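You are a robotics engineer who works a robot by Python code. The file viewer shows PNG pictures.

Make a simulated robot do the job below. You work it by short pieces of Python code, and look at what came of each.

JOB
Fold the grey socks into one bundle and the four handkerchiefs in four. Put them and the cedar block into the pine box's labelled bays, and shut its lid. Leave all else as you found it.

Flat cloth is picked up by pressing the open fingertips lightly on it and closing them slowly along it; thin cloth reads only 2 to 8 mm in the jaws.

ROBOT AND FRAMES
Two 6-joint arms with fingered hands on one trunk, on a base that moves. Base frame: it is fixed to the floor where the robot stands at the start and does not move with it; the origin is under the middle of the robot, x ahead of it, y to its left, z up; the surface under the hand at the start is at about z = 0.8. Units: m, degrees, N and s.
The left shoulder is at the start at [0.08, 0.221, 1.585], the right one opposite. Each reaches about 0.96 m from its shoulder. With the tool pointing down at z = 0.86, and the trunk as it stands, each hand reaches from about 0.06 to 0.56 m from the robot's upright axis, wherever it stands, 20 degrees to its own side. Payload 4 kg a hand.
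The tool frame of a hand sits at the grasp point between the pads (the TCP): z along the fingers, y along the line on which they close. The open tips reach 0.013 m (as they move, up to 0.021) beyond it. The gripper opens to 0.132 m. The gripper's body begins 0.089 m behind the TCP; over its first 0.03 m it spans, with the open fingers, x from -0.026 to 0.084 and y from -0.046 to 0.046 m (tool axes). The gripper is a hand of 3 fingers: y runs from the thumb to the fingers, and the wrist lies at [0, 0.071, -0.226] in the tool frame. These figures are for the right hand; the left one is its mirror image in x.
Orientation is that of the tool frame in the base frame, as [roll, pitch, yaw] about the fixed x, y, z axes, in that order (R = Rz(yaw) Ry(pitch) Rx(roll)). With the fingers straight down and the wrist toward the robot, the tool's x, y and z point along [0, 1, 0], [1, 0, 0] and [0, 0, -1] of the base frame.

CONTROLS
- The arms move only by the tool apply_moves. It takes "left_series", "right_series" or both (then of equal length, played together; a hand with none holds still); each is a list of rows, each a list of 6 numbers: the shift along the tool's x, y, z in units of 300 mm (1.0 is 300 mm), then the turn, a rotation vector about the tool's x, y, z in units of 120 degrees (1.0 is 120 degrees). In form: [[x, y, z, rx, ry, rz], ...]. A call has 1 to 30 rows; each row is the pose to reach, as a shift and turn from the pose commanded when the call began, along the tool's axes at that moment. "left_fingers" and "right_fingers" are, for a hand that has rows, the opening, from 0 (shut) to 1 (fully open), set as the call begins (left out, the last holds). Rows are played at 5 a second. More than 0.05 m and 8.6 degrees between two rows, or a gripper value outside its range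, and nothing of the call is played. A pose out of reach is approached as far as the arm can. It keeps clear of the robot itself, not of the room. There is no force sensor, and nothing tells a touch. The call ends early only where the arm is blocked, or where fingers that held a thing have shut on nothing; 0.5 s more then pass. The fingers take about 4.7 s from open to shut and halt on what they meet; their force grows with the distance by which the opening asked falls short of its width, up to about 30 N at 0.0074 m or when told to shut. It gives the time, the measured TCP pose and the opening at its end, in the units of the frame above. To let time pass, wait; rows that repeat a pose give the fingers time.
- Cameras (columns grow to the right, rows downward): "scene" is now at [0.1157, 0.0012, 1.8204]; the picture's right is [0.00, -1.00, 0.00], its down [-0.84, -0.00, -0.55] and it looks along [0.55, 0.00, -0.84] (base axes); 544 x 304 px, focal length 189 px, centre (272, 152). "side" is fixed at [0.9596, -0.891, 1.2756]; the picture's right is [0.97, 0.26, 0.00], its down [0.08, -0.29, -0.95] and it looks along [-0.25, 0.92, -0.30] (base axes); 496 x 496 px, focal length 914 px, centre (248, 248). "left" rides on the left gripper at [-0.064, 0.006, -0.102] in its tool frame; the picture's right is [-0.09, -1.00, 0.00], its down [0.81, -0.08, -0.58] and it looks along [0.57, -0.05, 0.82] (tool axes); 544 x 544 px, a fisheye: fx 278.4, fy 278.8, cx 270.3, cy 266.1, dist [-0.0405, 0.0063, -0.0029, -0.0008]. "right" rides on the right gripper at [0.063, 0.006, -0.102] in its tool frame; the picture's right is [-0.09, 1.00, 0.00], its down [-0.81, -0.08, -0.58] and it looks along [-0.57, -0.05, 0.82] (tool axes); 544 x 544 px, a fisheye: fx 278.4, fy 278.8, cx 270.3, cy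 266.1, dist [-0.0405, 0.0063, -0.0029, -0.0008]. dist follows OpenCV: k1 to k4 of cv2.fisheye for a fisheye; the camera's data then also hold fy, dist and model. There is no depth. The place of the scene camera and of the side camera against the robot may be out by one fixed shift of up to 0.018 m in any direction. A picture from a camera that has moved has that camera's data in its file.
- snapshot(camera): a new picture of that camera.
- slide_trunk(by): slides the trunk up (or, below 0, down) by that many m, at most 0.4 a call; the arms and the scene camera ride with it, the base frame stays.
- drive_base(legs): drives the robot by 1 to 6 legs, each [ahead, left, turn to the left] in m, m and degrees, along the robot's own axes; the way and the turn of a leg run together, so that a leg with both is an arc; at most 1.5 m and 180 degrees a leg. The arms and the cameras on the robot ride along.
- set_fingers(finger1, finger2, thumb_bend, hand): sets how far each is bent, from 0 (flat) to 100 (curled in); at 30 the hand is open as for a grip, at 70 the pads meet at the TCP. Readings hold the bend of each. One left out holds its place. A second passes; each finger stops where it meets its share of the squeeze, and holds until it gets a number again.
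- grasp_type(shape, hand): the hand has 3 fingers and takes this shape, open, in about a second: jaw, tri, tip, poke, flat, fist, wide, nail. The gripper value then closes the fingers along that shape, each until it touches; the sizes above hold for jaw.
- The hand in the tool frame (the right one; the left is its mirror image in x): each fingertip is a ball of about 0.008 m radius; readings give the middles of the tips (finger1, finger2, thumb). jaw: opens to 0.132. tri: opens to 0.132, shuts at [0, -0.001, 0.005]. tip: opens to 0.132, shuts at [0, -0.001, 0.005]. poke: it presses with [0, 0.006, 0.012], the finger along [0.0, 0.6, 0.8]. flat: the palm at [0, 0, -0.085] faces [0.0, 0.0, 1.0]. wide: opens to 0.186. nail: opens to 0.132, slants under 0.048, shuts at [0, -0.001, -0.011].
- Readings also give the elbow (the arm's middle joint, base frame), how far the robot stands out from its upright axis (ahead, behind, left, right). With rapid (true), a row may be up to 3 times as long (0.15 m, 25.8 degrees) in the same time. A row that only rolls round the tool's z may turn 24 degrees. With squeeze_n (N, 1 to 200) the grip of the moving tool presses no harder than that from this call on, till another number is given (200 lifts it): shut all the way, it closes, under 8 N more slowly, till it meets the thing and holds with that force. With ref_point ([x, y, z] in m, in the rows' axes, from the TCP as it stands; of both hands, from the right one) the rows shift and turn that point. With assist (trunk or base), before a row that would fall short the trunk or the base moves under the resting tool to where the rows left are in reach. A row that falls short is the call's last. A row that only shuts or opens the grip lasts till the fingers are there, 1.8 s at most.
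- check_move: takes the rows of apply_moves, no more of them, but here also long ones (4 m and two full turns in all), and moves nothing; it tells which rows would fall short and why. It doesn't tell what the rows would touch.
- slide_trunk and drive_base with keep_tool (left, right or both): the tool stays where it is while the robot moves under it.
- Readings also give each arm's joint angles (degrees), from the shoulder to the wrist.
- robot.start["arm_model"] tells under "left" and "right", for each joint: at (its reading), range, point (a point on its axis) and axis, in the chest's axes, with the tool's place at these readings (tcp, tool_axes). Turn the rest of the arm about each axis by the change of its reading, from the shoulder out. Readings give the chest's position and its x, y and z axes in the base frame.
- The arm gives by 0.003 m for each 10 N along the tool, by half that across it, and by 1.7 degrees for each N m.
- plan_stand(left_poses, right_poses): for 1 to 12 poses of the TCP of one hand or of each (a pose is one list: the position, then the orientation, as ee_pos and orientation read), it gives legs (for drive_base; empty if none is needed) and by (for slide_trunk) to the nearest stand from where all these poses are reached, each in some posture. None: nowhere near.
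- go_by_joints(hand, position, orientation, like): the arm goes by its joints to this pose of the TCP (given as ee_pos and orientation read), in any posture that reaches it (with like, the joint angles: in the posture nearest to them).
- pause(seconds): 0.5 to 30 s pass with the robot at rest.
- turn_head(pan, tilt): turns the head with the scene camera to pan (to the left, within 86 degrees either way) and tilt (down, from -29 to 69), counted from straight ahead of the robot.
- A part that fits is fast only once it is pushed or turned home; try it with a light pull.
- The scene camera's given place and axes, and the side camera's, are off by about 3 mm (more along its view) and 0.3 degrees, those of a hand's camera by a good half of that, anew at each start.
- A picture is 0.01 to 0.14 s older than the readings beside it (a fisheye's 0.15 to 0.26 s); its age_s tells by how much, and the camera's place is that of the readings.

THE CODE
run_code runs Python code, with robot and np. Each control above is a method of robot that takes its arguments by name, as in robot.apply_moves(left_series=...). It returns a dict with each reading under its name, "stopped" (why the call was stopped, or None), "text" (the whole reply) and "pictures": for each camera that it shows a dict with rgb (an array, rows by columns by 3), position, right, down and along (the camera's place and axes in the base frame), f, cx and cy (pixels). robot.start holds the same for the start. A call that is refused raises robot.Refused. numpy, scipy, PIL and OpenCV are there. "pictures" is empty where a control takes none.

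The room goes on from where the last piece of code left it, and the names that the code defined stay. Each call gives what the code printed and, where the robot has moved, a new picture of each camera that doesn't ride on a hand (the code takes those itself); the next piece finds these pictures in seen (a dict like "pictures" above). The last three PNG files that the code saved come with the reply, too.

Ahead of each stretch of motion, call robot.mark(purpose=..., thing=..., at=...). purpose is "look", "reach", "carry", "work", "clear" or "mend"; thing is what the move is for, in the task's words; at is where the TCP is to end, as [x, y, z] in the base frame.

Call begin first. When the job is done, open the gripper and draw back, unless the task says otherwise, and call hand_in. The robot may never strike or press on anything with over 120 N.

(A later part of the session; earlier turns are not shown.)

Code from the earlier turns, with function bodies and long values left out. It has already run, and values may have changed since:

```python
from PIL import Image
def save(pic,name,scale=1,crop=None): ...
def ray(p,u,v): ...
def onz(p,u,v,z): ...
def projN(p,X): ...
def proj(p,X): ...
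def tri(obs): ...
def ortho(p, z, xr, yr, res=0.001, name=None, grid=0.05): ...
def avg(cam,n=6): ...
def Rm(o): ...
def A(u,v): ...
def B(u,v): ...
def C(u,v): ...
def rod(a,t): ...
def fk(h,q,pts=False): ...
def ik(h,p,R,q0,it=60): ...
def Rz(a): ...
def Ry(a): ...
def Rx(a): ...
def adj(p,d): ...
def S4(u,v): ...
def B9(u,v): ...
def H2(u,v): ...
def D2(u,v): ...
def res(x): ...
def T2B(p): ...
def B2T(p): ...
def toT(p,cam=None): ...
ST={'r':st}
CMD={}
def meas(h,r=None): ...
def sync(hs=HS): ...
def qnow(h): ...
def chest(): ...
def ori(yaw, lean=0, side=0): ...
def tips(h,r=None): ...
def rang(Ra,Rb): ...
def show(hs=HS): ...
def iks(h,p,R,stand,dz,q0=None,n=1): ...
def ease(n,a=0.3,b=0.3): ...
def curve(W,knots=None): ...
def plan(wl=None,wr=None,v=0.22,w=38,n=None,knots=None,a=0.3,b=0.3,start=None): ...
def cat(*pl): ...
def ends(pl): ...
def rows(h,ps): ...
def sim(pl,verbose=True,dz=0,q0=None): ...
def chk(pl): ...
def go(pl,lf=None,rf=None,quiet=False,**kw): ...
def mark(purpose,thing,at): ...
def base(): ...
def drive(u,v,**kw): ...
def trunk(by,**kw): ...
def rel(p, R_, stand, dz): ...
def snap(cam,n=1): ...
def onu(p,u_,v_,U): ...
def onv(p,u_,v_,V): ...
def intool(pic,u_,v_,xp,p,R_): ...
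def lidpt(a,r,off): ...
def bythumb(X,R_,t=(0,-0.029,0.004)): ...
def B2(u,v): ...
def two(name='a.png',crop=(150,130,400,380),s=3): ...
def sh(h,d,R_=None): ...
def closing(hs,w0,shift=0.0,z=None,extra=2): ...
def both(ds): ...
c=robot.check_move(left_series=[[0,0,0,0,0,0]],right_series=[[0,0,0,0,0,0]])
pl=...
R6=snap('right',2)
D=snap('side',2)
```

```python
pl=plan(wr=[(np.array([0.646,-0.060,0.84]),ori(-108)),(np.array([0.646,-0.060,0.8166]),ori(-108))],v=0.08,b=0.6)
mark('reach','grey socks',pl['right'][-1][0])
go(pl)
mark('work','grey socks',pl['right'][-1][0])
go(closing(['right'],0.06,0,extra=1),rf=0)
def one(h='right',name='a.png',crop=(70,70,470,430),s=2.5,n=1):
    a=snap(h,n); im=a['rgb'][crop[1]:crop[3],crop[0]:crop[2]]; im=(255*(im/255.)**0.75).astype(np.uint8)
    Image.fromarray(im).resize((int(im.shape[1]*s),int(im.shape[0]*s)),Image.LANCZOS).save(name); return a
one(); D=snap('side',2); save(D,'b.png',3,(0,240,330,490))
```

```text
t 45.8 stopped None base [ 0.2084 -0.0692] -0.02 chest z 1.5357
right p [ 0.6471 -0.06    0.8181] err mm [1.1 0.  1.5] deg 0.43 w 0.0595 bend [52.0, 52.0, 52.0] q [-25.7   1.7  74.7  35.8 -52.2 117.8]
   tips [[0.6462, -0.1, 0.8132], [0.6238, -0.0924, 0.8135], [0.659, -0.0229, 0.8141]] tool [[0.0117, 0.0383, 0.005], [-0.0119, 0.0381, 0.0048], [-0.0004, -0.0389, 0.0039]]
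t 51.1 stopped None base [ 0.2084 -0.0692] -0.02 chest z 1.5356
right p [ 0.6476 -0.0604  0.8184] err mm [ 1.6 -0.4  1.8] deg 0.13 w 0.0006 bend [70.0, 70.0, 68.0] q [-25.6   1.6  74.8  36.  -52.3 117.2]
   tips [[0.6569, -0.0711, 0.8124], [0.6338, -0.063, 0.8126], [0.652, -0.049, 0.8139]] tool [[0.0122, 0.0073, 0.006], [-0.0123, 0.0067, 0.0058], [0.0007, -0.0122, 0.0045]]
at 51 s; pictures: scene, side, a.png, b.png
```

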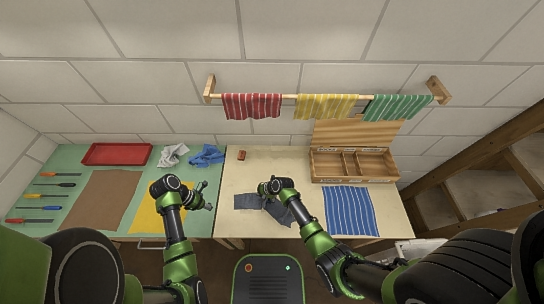

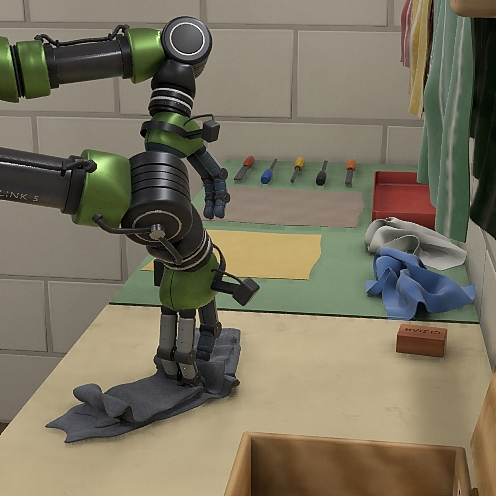

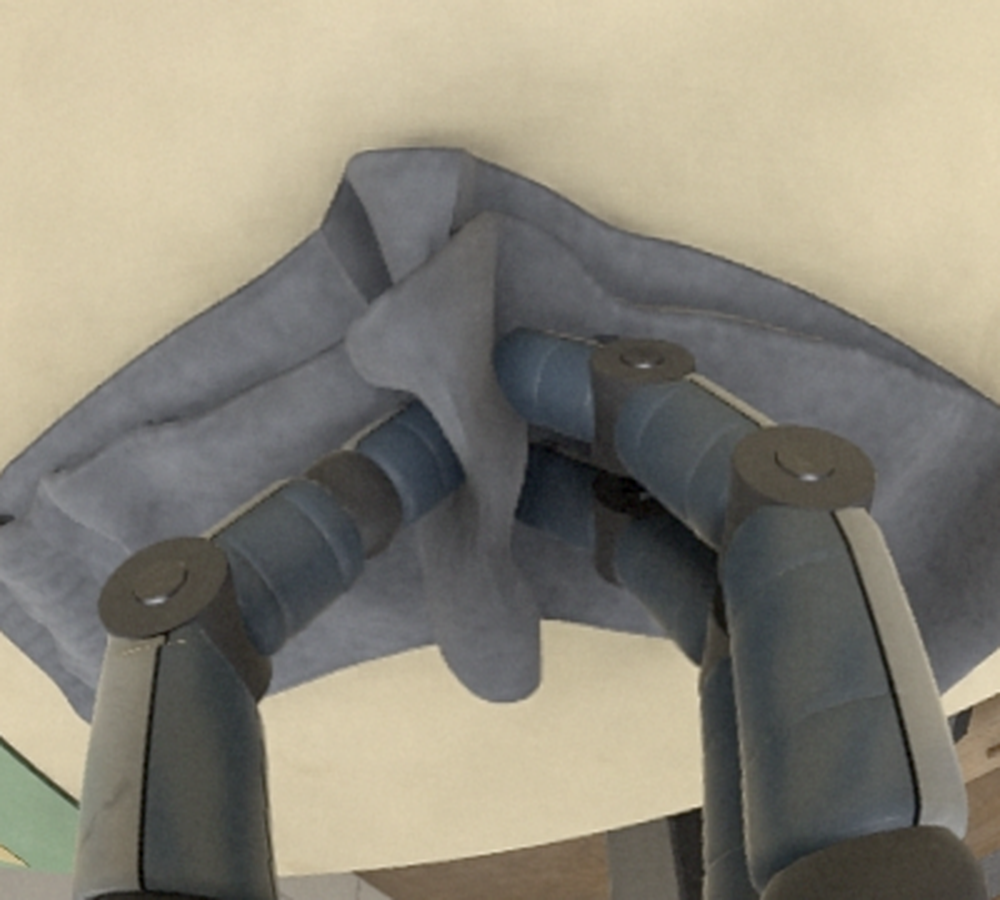

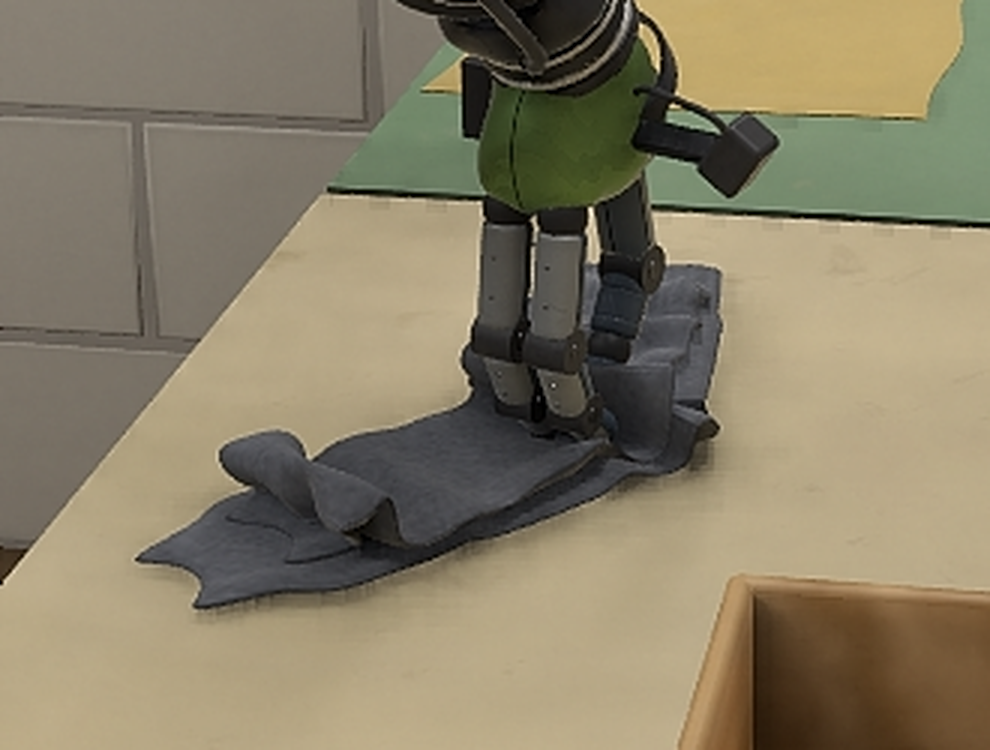

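```python
pl=plan(wr=[(np.array([0.646,-0.058,0.87]),ori(-108)),(np.array([0.65,-0.03,1.012]),ori(-100))],v=0.10)
sim(pl)
mark('work','grey socks',pl['right'][-1][0])
go(pl)
one(); D=snap('side',2); save(D,'b.png',3,(60,150,360,460)); S=snap('scene',2); save(S,'c.png',8,(220,140,340,240))
```

```text
sim right n 13 margin 33 (12, array([-28.,   4., 105.,  31., -82., 131.])) max joint step 4 err 0.0000 end [-28.   4. 105.  31. -82. 131.]
t 54.2 stopped None base [ 0.2084 -0.0692] -0.02 chest z 1.5356
right p [ 0.6505 -0.0307  1.012 ] err mm [ 0.5 -0.7 -0. ] deg 0.22 w 0.0008 bend [70.0, 70.0, 68.0] q [-28.4   3.4 105.5  30.5 -82.7 131.7]
   tips [[0.6612, -0.04, 1.006], [0.6372, -0.0351, 1.0063], [0.6524, -0.0201, 1.0081]] tool [[0.0122, 0.0073, 0.006], [-0.0123, 0.0067, 0.0058], [0.0001, -0.0107, 0.0039]]
at 55 s; pictures: scene, side, a.png, b.png, c.png
```

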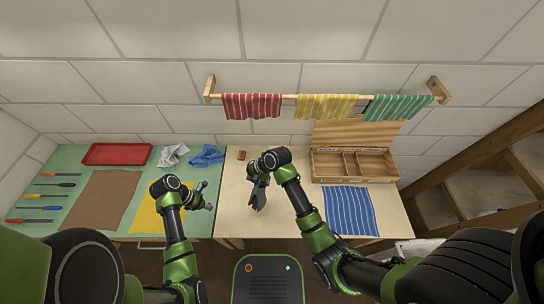

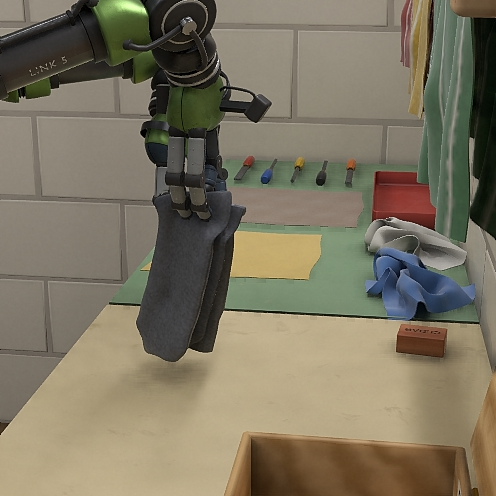

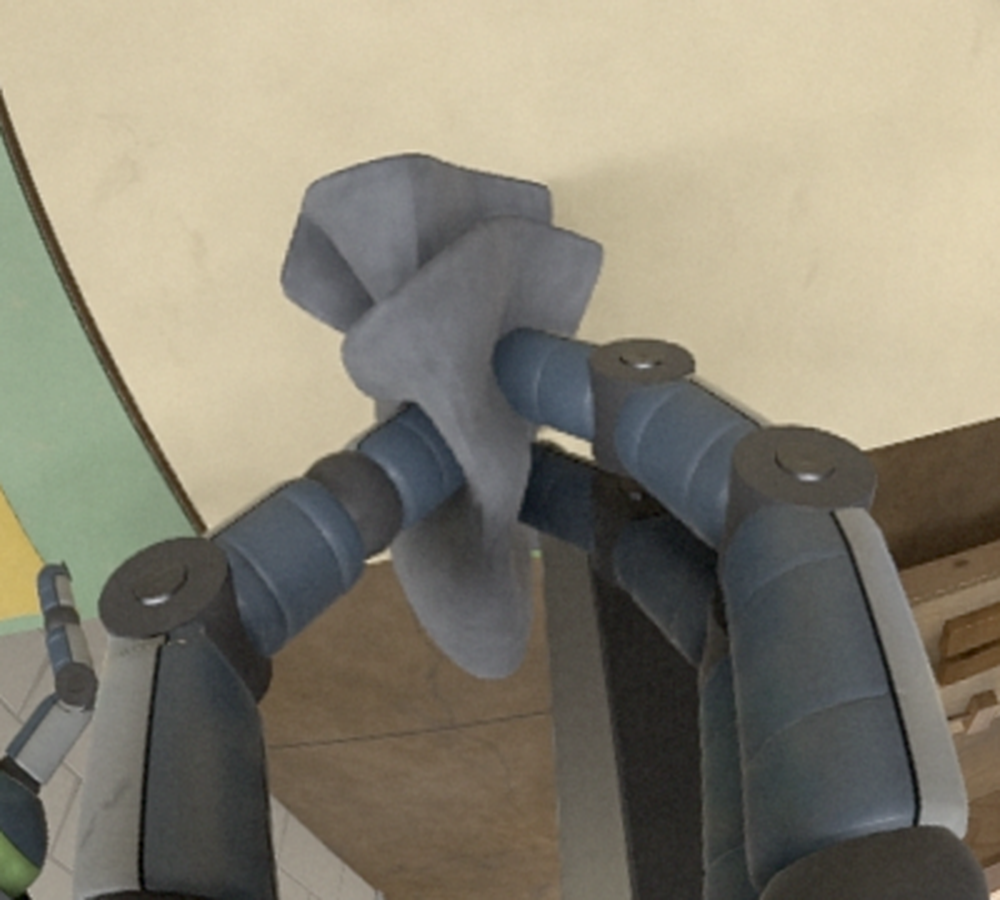

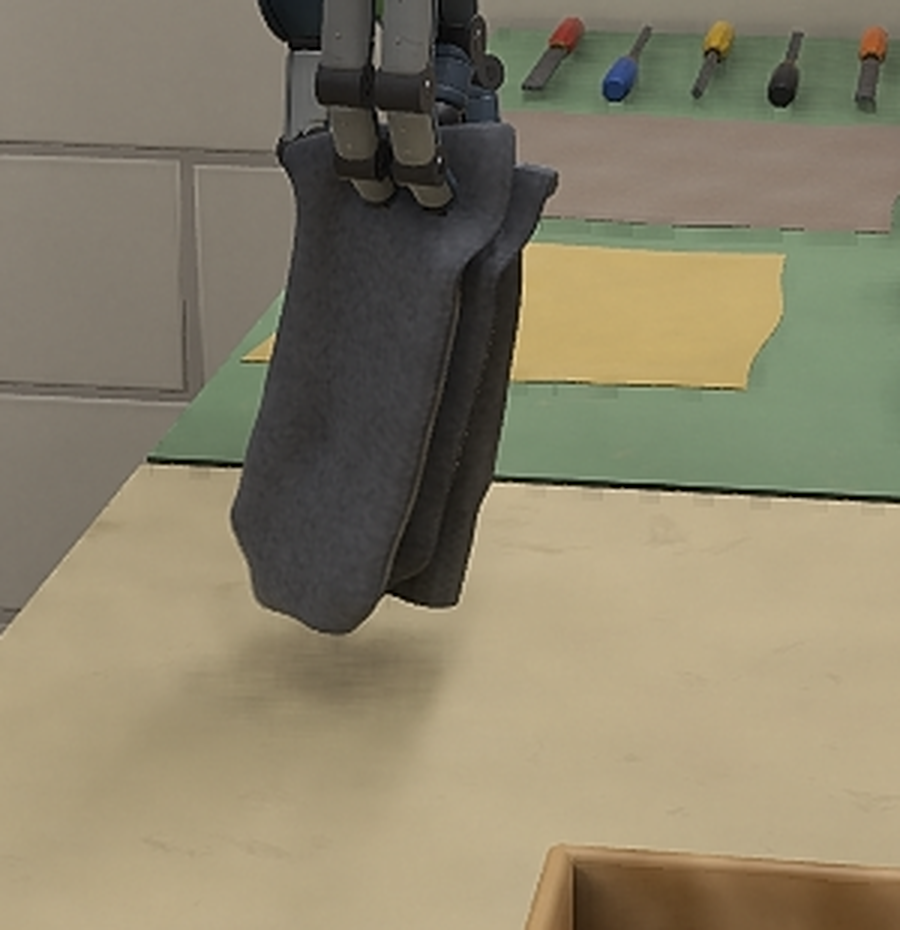

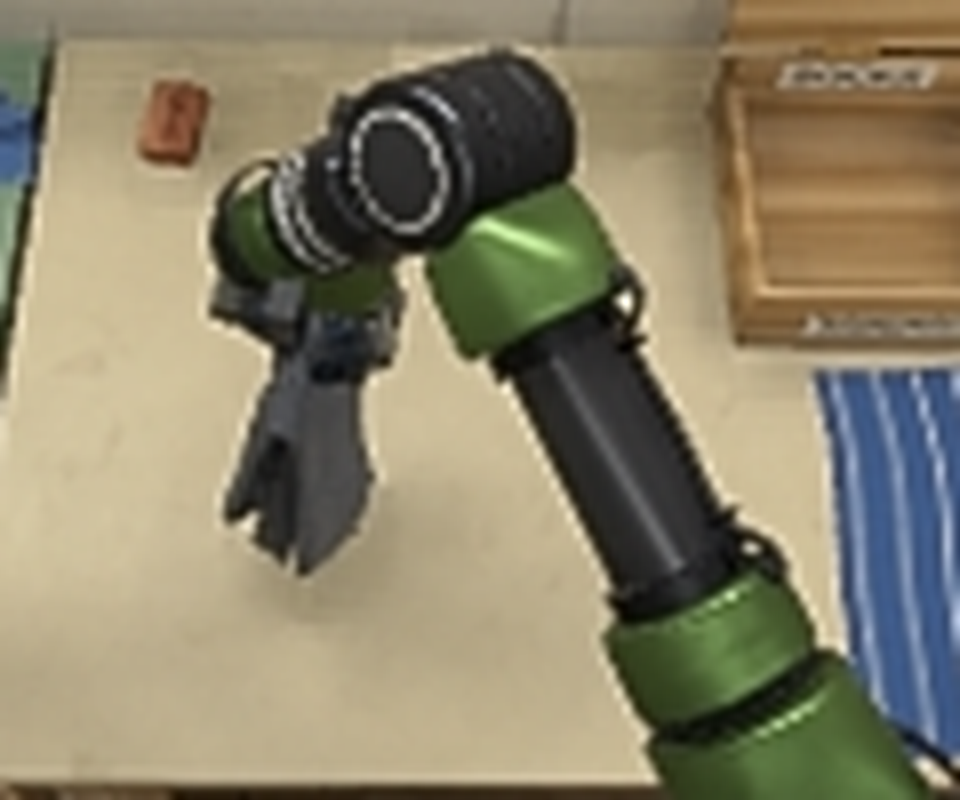

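```python
print(onv(D,60+340/3,150+633/3,-0.035).round(3),onv(D,60+430/3,150+606/3,0.0).round(3))
W=[(np.array([0.648,-0.06,0.985]),ori(-100,0,3)),(np.array([0.640,-0.115,0.945]),ori(-100,0,12)),(np.array([0.630,-0.175,0.885]),ori(-100,0,25)),(np.array([0.624,-0.215,0.834]),ori(-100,0,35))]
pl=plan(wr=W,v=0.09)
sim(pl)
mark('work','grey socks',pl['right'][-1][0])
go(pl)
one(); D=snap('side',2); save(D,'b.png',3,(0,240,330,490)); Lx=snap('left',2); save(Lx,'c.png',2)
```

```text
[ 0.616 -0.035  0.824] [ 0.645 -0.     0.822]
sim right n 19 margin 21 (18, array([ 19.,   2.,  62.,  71., -94.,  68.])) max joint step 5 err 0.0001 end [ 19.   2.  62.  71. -94.  68.]
t 59.4 stopped None base [ 0.2084 -0.0692] -0.02 chest z 1.5356
right p [ 0.6249 -0.2158  0.8335] err mm [ 0.9 -0.8 -0.5] deg 0.29 w 0.0011 bend [71.0, 70.0, 68.0] q [ 19.3   1.9  62.4  70.5 -94.3  67.8]
   tips [[0.6352, -0.2202, 0.8234], [0.6122, -0.2171, 0.8262], [0.6274, -0.2033, 0.8371]] tool [[0.0118, 0.0074, 0.0058], [-0.0116, 0.0073, 0.0053], [0.0003, -0.0126, 0.0042]]
at 59 s; pictures: scene, side, a.png, b.png, c.png
```

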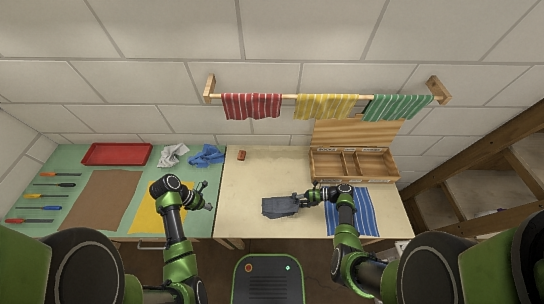

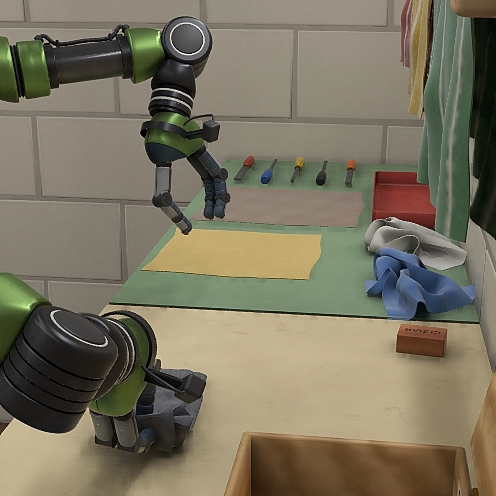

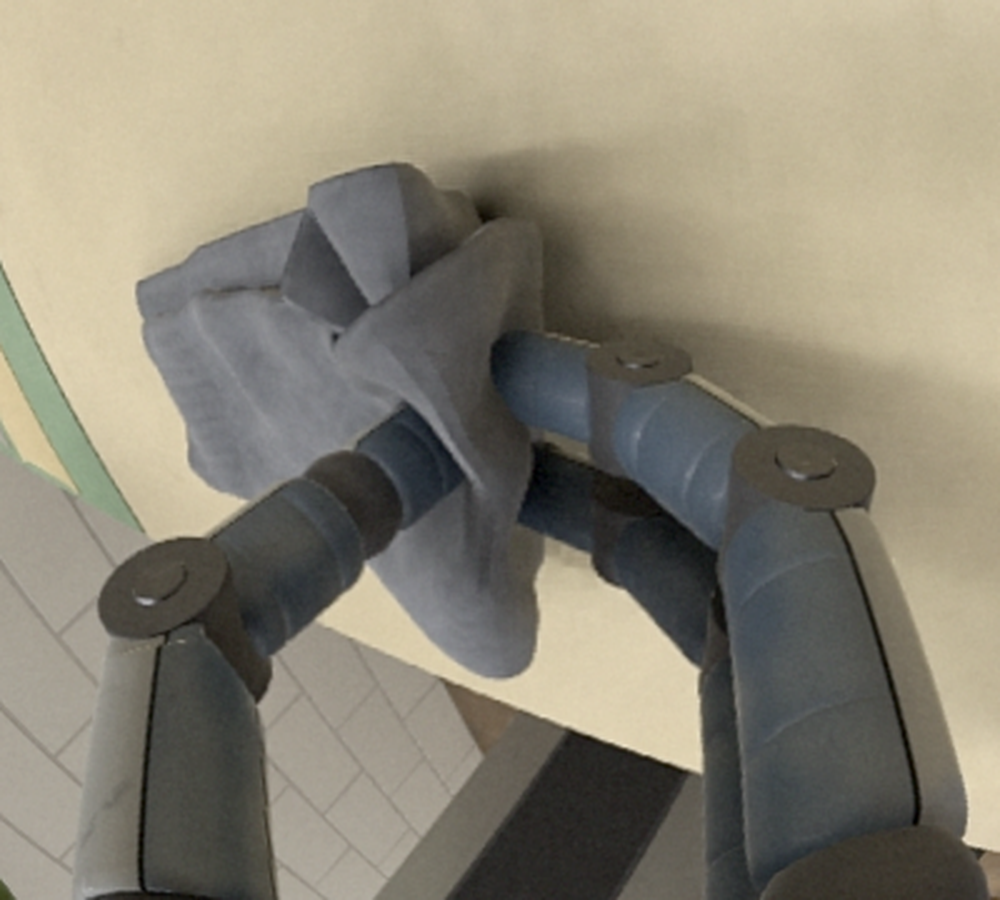

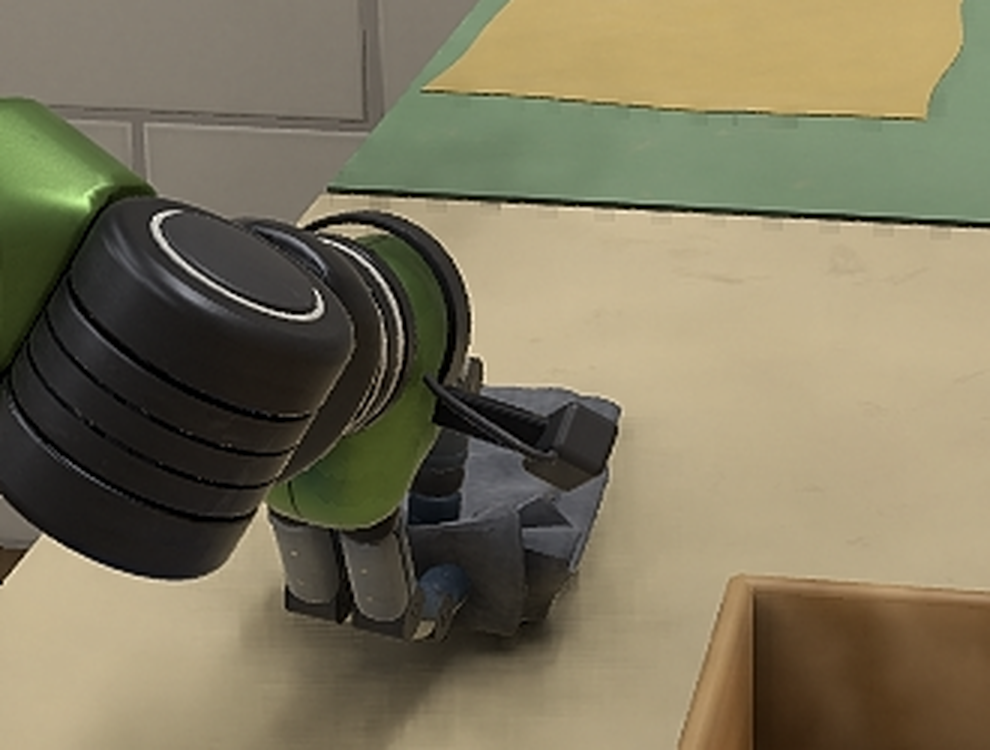

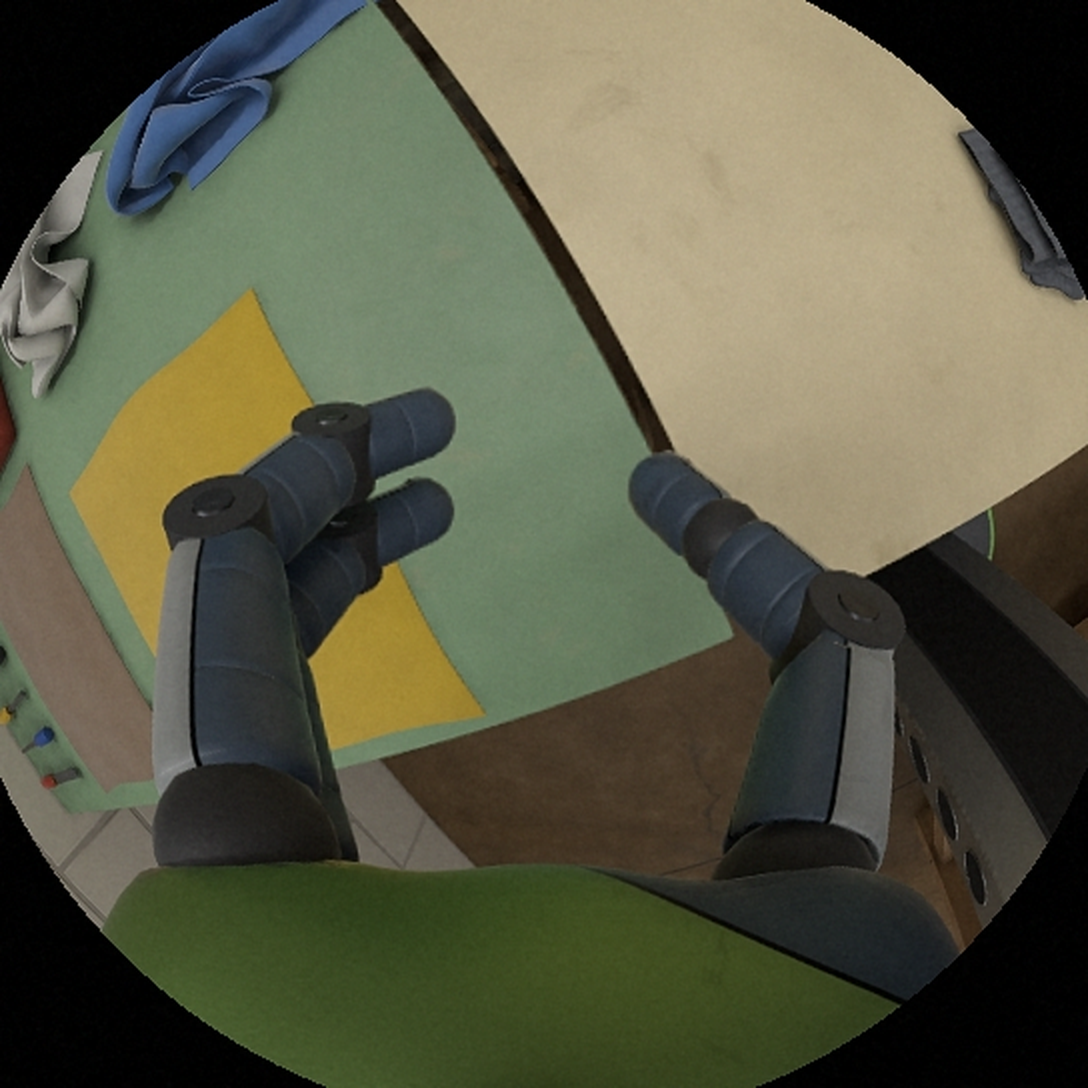

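```python
p0,Rr=CMD['right']
pl=cat({'right':[(p0+[0,0,-0.001],Rr)]*3},plan(wr=[(p0+[-0.003,-0.02,0.004],Rr),(p0+[-0.006,-0.045,0.02],ori(-100,0,33)),(p0+[-0.004,-0.02,0.065],ori(-97,0,20)),(np.array([0.628,-0.14,0.89]),ori(-92))],v=0.10,a=0.4))
sim(pl)
mark('clear','grey socks',pl['right'][-1][0])
go(pl,rf=0.055)
R7=one(); D=snap('side',2); save(D,'b.png',4,(40,330,260,490)); ortho(R7,0.812,(0.5,0.75),(-0.3,0.02),0.0003,'c.png');
```

```text
sim right n 19 margin 15 (7, array([  25.,    1.,   69.,   67., -100.,   71.])) max joint step 7 err 0.0001 end [-13.  -5.  94.  39. -80. 101.]
t 63.7 stopped None base [ 0.2084 -0.0692] -0.02 chest z 1.5356
right p [ 0.6288 -0.1407  0.89  ] err mm [ 0.8 -0.7 -0. ] deg 0.30 w 0.0551 bend [53.0, 53.0, 53.0] q [-12.9  -5.2  94.4  39.2 -79.8 101.2]
   tips [[0.6391, -0.1768, 0.8855], [0.6159, -0.1759, 0.8847], [0.6298, -0.1042, 0.8855]] tool [[0.0118, 0.0357, 0.0045], [-0.0115, 0.0357, 0.0053], [-0.0004, -0.0365, 0.0045]]
at 64 s; pictures: scene, side, a.png, b.png, c.png
```

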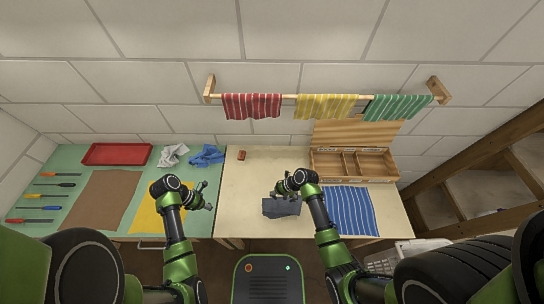

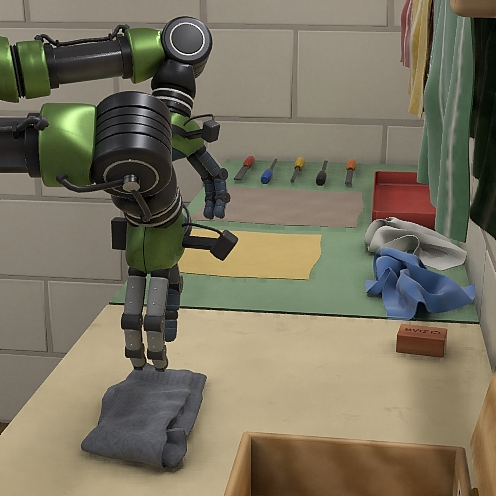

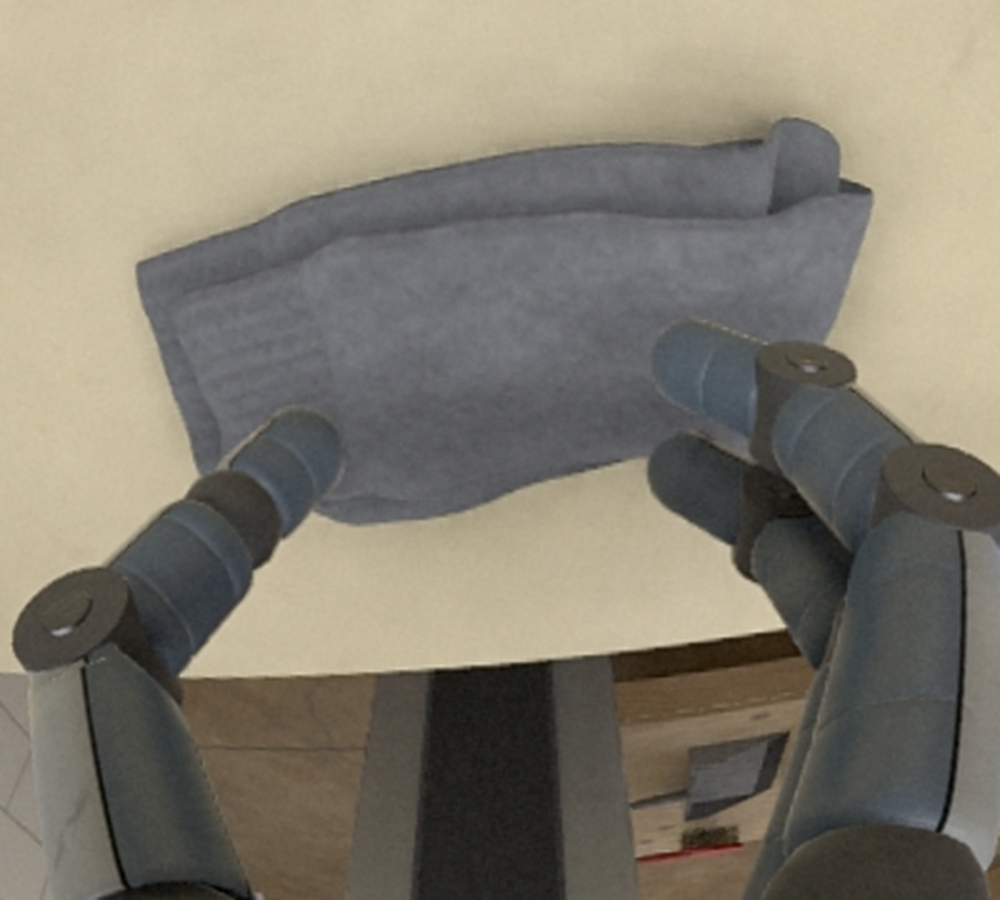

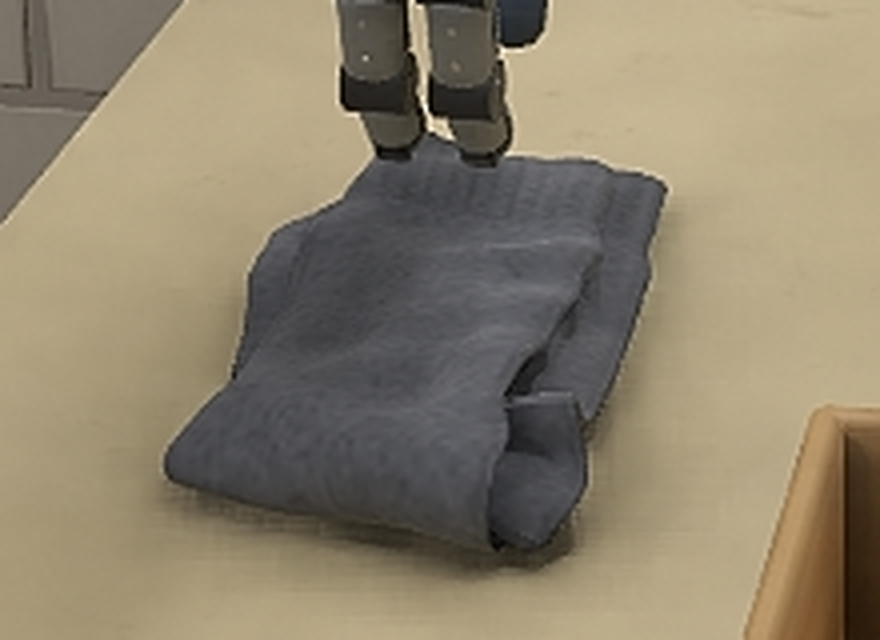

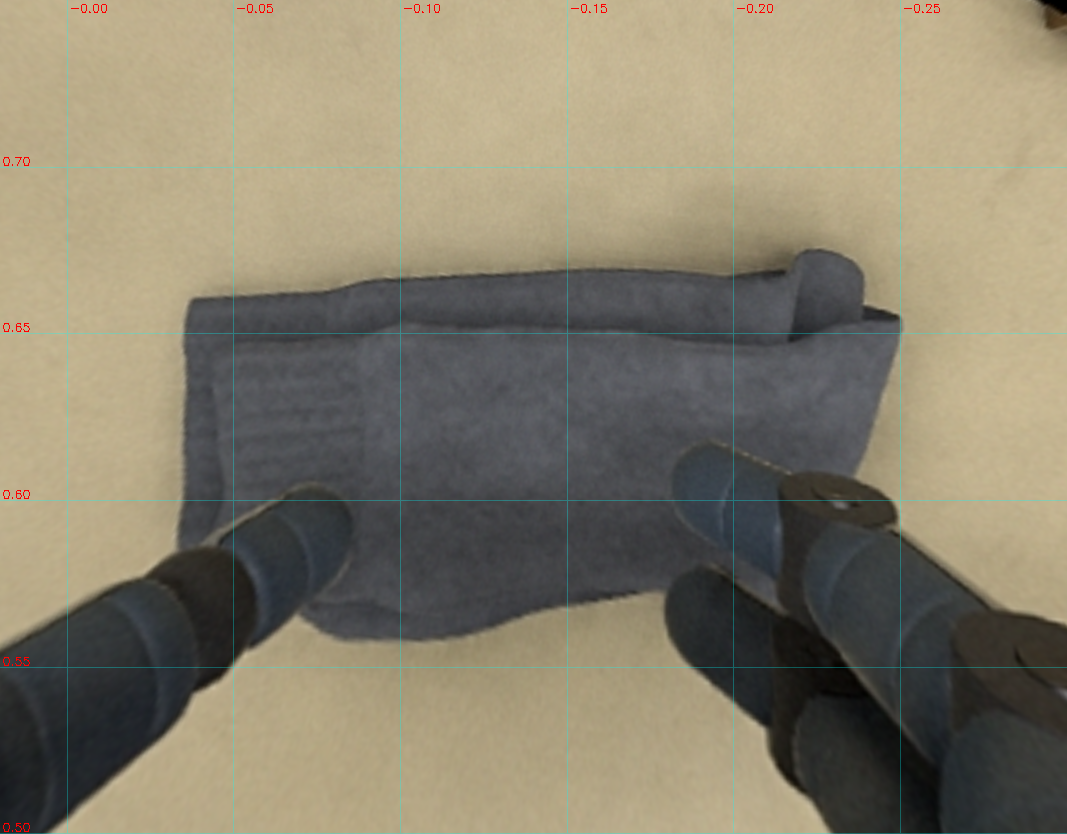

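```python
def ikb(h,p,R_,stand,dz,br):
    ch=np.array([stand[0]+0.004,stand[1],1.585+dz]); best=-99; bq=None
    for q0 in ([0,20,90,br*20,-70,br*130],[-30,10,90,br*30,-50,br*100],[30,10,90,br*10,-80,br*160]):
        q,e,m=ik(h,np.array(p)-ch,R_,q0,it=40)
        if e<1e-3 and q[2]>0 and q[4]<0 and q[5]*br>-20:
            m=min(m,q[2]-15)
            if m>best: best,bq=m,q
            break
    return best,bq
import itertools
def rep(stand,dz):
    out={}
    for nm,vc in (('red',0.0),('yel',-0.28),('grn',-0.575)):
        for h,s in (('left',1),('right',-1)):
            for br in (-1,1):
                best=(-99,)
                for dev,side,lean in itertools.product((0,12),(0,15),(0,15)):
                    m,q=ikb(h,(0.88,vc+s*0.08,1.285),ori(180+s*dev*(-br),lean,-s*side),stand,dz,br)
                    if m>best[0]: best=(int(m),dev,side,lean)
                out[nm+h[0]+'%+d'%br]=best
    for h,vv in (('left',-0.39),('right',-0.55)):
        s=1 if h=='left' else -1
        for br in (-1,1): out['blue'+h[0]+'%+d'%br]=[int(ikb(h,(0.6,vv,z),ori(180+s*dev*(-br)),stand,dz,br)[0]) for dev in (0,12) for z in (0.815,0.94)]
    for nm,p in (('sock',(0.835,-0.44,0.85)),('hank',(0.835,-0.69,0.835)),('hank2',(0.835,-0.60,0.835)),('tab',(0.6,-0.45,0.815)),('tab2',(0.6,-0.2,0.815))):
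        out[nm]=[int(ikb('right',p,ori(y),stand,dz,br)[0]) for y,br in ((-90,1),(90,-1))]
    out['cedar']=[int(ikb('left',(0.91,0.09,0.825),ori(y,l),stand,dz,br)[0]) for y,l,br in ((-5,30,1),(85,20,1),(-95,20,-1),(175,0,1),(175,0,-1))]
    return out
for stand,dz in (((0.27,-0.2),-0.05),((0.28,-0.3),-0.05),((0.28,-0.4),-0.05)):
    print(stand,dz); o=rep(stand,dz); print('  ',o)
```

```text
(0.27, -0.2) -0.05
   {'redl-1': (6, 12, 15, 15), 'redl+1': (6, 12, 0, 15), 'redr-1': (26, 0, 15, 15), 'redr+1': (-24, 12, 0, 0), 'yell-1': (22, 12, 15, 15), 'yell+1': (-14, 12, 0, 15), 'yelr-1': (15, 12, 15, 15), 'yelr+1': (-2, 12, 0, 15), 'grnl-1': (38, 0, 15, 15), 'grnl+1': (-40, 12, 0, 0), 'grnr-1': (-7, 12, 15, 15), 'grnr+1': (19, 12, 0, 15), 'bluel-1': [40, 35, 37, 28], 'bluel+1': [-92, -76, -80, -65], 'bluer-1': [-61, -49, -41, -32], 'bluer+1': [45, 28, 46, 29], 'sock': [29, 32], 'hank': [-99, 19], 'hank2': [-99, 32], 'tab': [22, 30], 'tab2': [55, 8], 'cedar': [23, 16, 29, 17, -33]}
(0.28, -0.3) -0.05
   {'redl-1': (-1, 12, 15, 15), 'redl+1': (13, 12, 0, 15), 'redr-1': (33, 0, 15, 15), 'redr+1': (-32, 12, 0, 0), 'yell-1': (19, 12, 15, 15), 'yell+1': (-7, 12, 0, 15), 'yelr-1': (20, 12, 15, 15), 'yelr+1': (-10, 12, 0, 15), 'grnl-1': (31, 0, 15, 15), 'grnl+1': (-30, 12, 0, 0), 'grnr-1': (0, 12, 15, 15), 'grnr+1': (11, 12, 0, 15), 'bluel-1': [45, 36, 44, 29], 'bluel+1': [-84, -70, -72, -59], 'bluer-1': [-25, -20, 5, 1], 'bluer+1': [9, 4, 34, 23], 'sock': [35, 25], 'hank': [13, 36], 'hank2': [28, 38], 'tab': [36, 17], 'tab2': [52, 9], 'cedar': [15, -99, 29, 21, -54]}
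(0.28, -0.4) -0.05
   {'redl-1': (-9, 12, 15, 15), 'redl+1': (20, 12, 0, 15), 'redr-1': (39, 0, 15, 15), 'redr+1': (-43, 12, 0, 0), 'yell-1': (12, 12, 15, 15), 'yell+1': (0, 12, 0, 15), 'yelr-1': (21, 12, 15, 15), 'yelr+1': (-17, 12, 0, 15), 'grnl-1': (24, 0, 15, 15), 'grnl+1': (-21, 12, 0, 15), 'grnr-1': (8, 12, 15, 15), 'grnr+1': (4, 12, 0, 15), 'bluel-1': [52, 33, 51, 35], 'bluel+1': [-75, -62, -61, -49], 'bluer-1': [30, 20, 41, 25], 'bluer+1': [-46, -36, -19, -16], 'sock': [40, 18], 'hank': [29, 37], 'hank2': [33, 31], 'tab': [50, 9], 'tab2': [43, -99], 'cedar': [-99, -99, 13, -99, -99]}
at 64 s; pictures: none, as the robot has not moved
```

```python
pl=plan(wr=[(np.array([0.617,-0.137,0.85]),ori(-90)),(np.array([0.616,-0.137,0.8215]),ori(-90))],v=0.07,b=0.6)
mark('reach','grey socks',pl['right'][-1][0])
go(pl,rf=0.066)
one(name='c.png')
e=meas('right')[0][2]-CMD['right'][0][2]; print('give',e)
```

```text
t 65.7 stopped None base [ 0.2084 -0.0692] -0.02 chest z 1.5357
right p [ 0.6167 -0.1373  0.8224] err mm [ 0.7 -0.3  0.9] deg 0.16 w 0.0654 bend [50.0, 50.0, 50.0] q [-13.9  -4.1  81.7  41.1 -71.6  92.7]
   tips [[0.6289, -0.1766, 0.8164], [0.6041, -0.1779, 0.8171], [0.6165, -0.0953, 0.8174]] tool [[0.0123, 0.0392, 0.006], [-0.0125, 0.0406, 0.0053], [-0.0002, -0.042, 0.005]]
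give 0.0008999999999999009
at 66 s; pictures: scene, side, c.png
```

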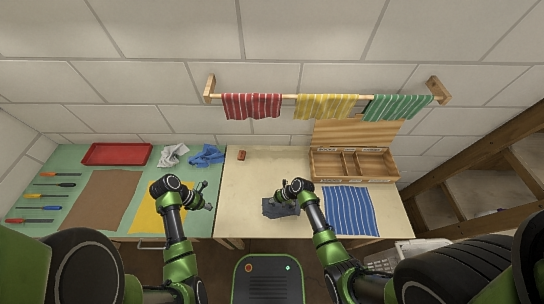

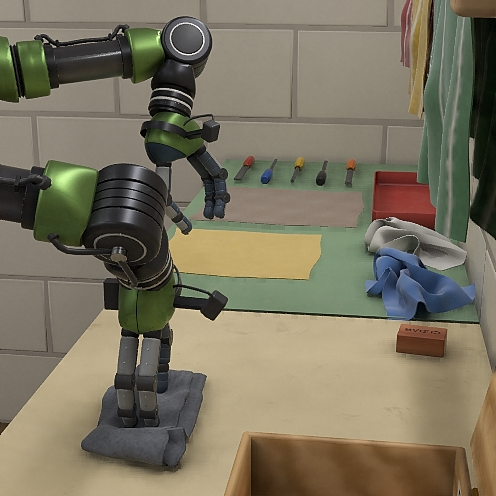

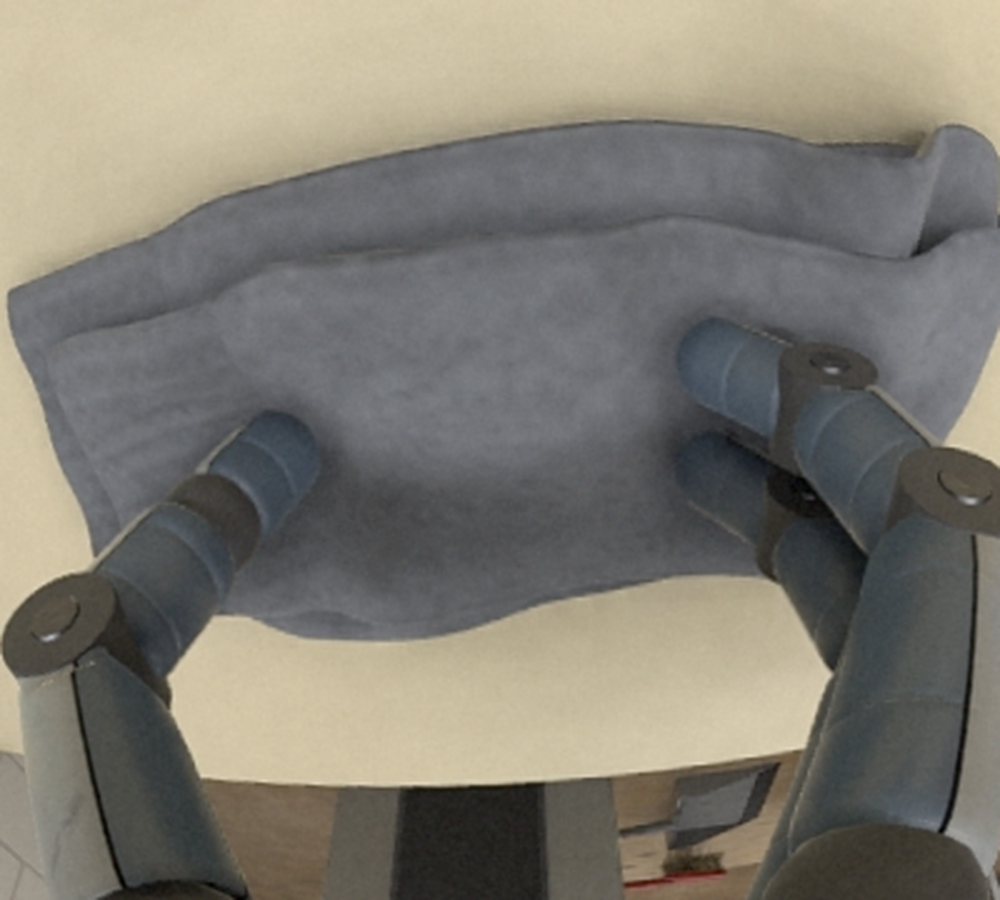

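```python
mark('work','grey socks',CMD['right'][0])
go(closing(['right'],0.066,0,0.8203,extra=1),rf=0)
one(); D=snap('side',2); save(D,'b.png',4,(40,330,260,490))
```

```text
t 68.9 stopped None base [ 0.2084 -0.0692] -0.02 chest z 1.5356
right p [ 0.6176 -0.138   0.8218] err mm [ 1.6 -1.   1.5] deg 0.19 w 0.0108 bend [67.0, 67.0, 67.0] q [-13.7  -4.   81.5  41.1 -71.6  92.5]
   tips [[0.6297, -0.15, 0.8164], [0.6058, -0.1511, 0.8166], [0.6183, -0.1266, 0.8191]] tool [[0.0121, 0.012, 0.0054], [-0.0118, 0.0132, 0.0052], [0.0007, -0.0114, 0.0027]]
at 69 s; pictures: scene, side, a.png, b.png
```

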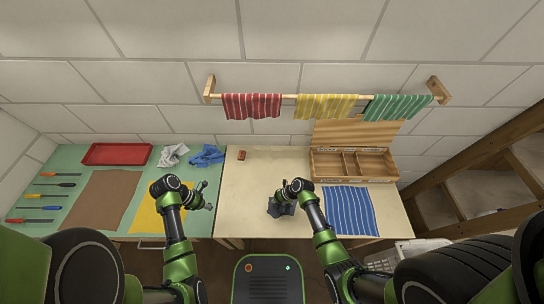

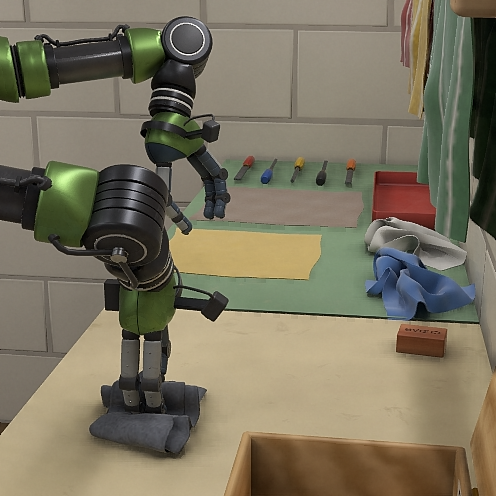

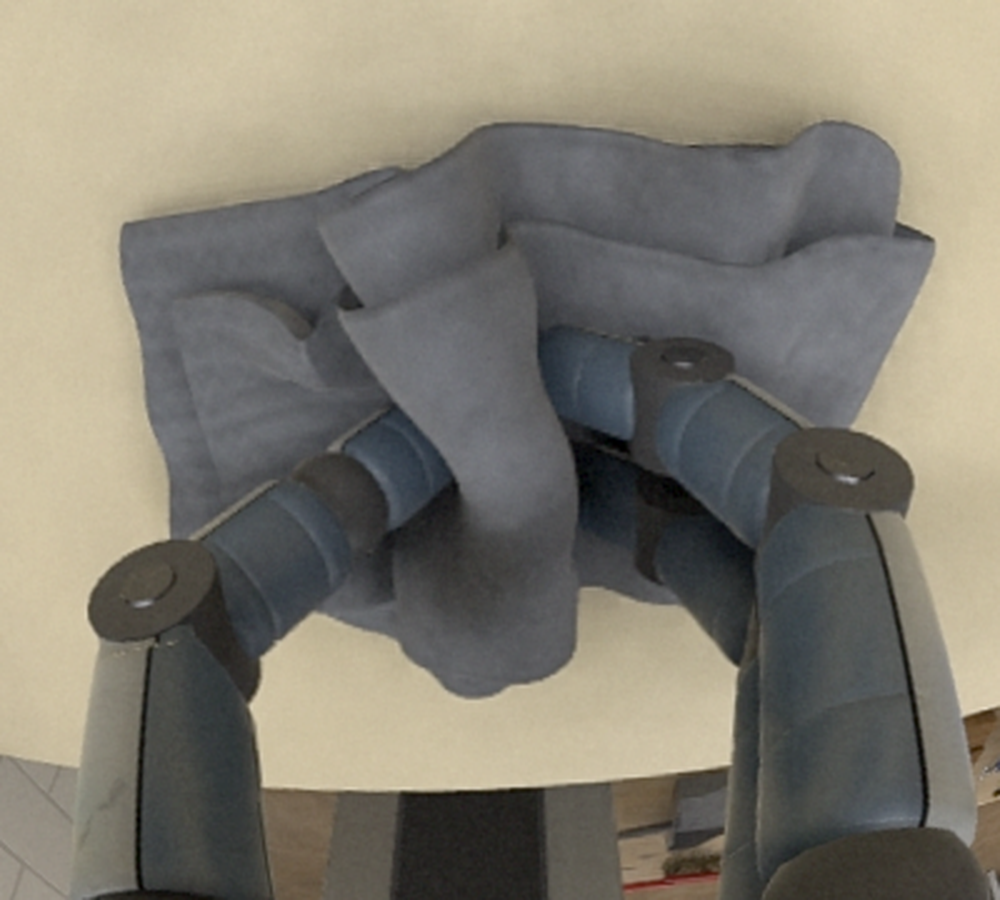

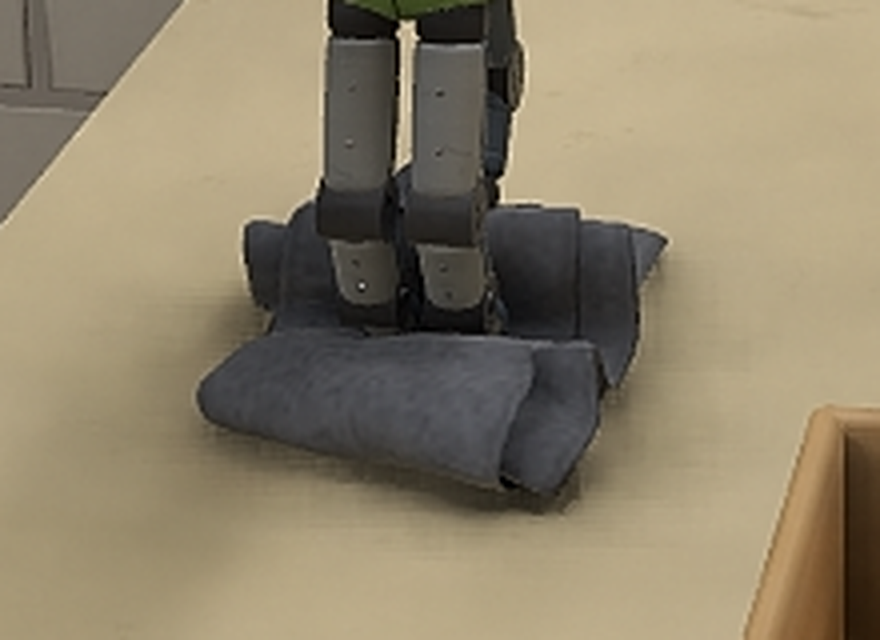

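```python
pl=plan(wr=[(np.array([0.618,-0.138,0.88]),ori(-90)),(np.array([0.67,-0.165,0.965]),ori(-90)),(np.array([0.765,-0.215,0.99]),ori(-90))],v=0.12)
sim(pl)
mark('carry','grey socks',pl['right'][-1][0])
go(pl)
one(); D=snap('side',2); save(D,'b.png',4,(200,200,400,440)); S=snap('scene',2); save(S,'c.png',8,(260,130,380,230))
```

```text
sim right n 17 margin 16 (15, array([ -1.,  15.,  87.,  41., -99.,  98.])) max joint step 4 err 0.0000 end [ -0.  15.  86.  41. -99.  98.]
t 73.3 stopped None base [ 0.2084 -0.0692] -0.02 chest z 1.5356
right p [ 0.7658 -0.2158  0.9897] err mm [ 0.8 -0.8 -0.3] deg 0.19 w 0.0112 bend [68.0, 67.0, 67.0] q [ -0.3  14.7  87.3  40.5 -98.8  97.9]
   tips [[0.7779, -0.2279, 0.9843], [0.754, -0.229, 0.9845], [0.7665, -0.2044, 0.987]] tool [[0.0121, 0.012, 0.0054], [-0.0118, 0.0132, 0.0052], [0.0007, -0.0114, 0.0027]]
at 73 s; pictures: scene, side, a.png, b.png, c.png
```

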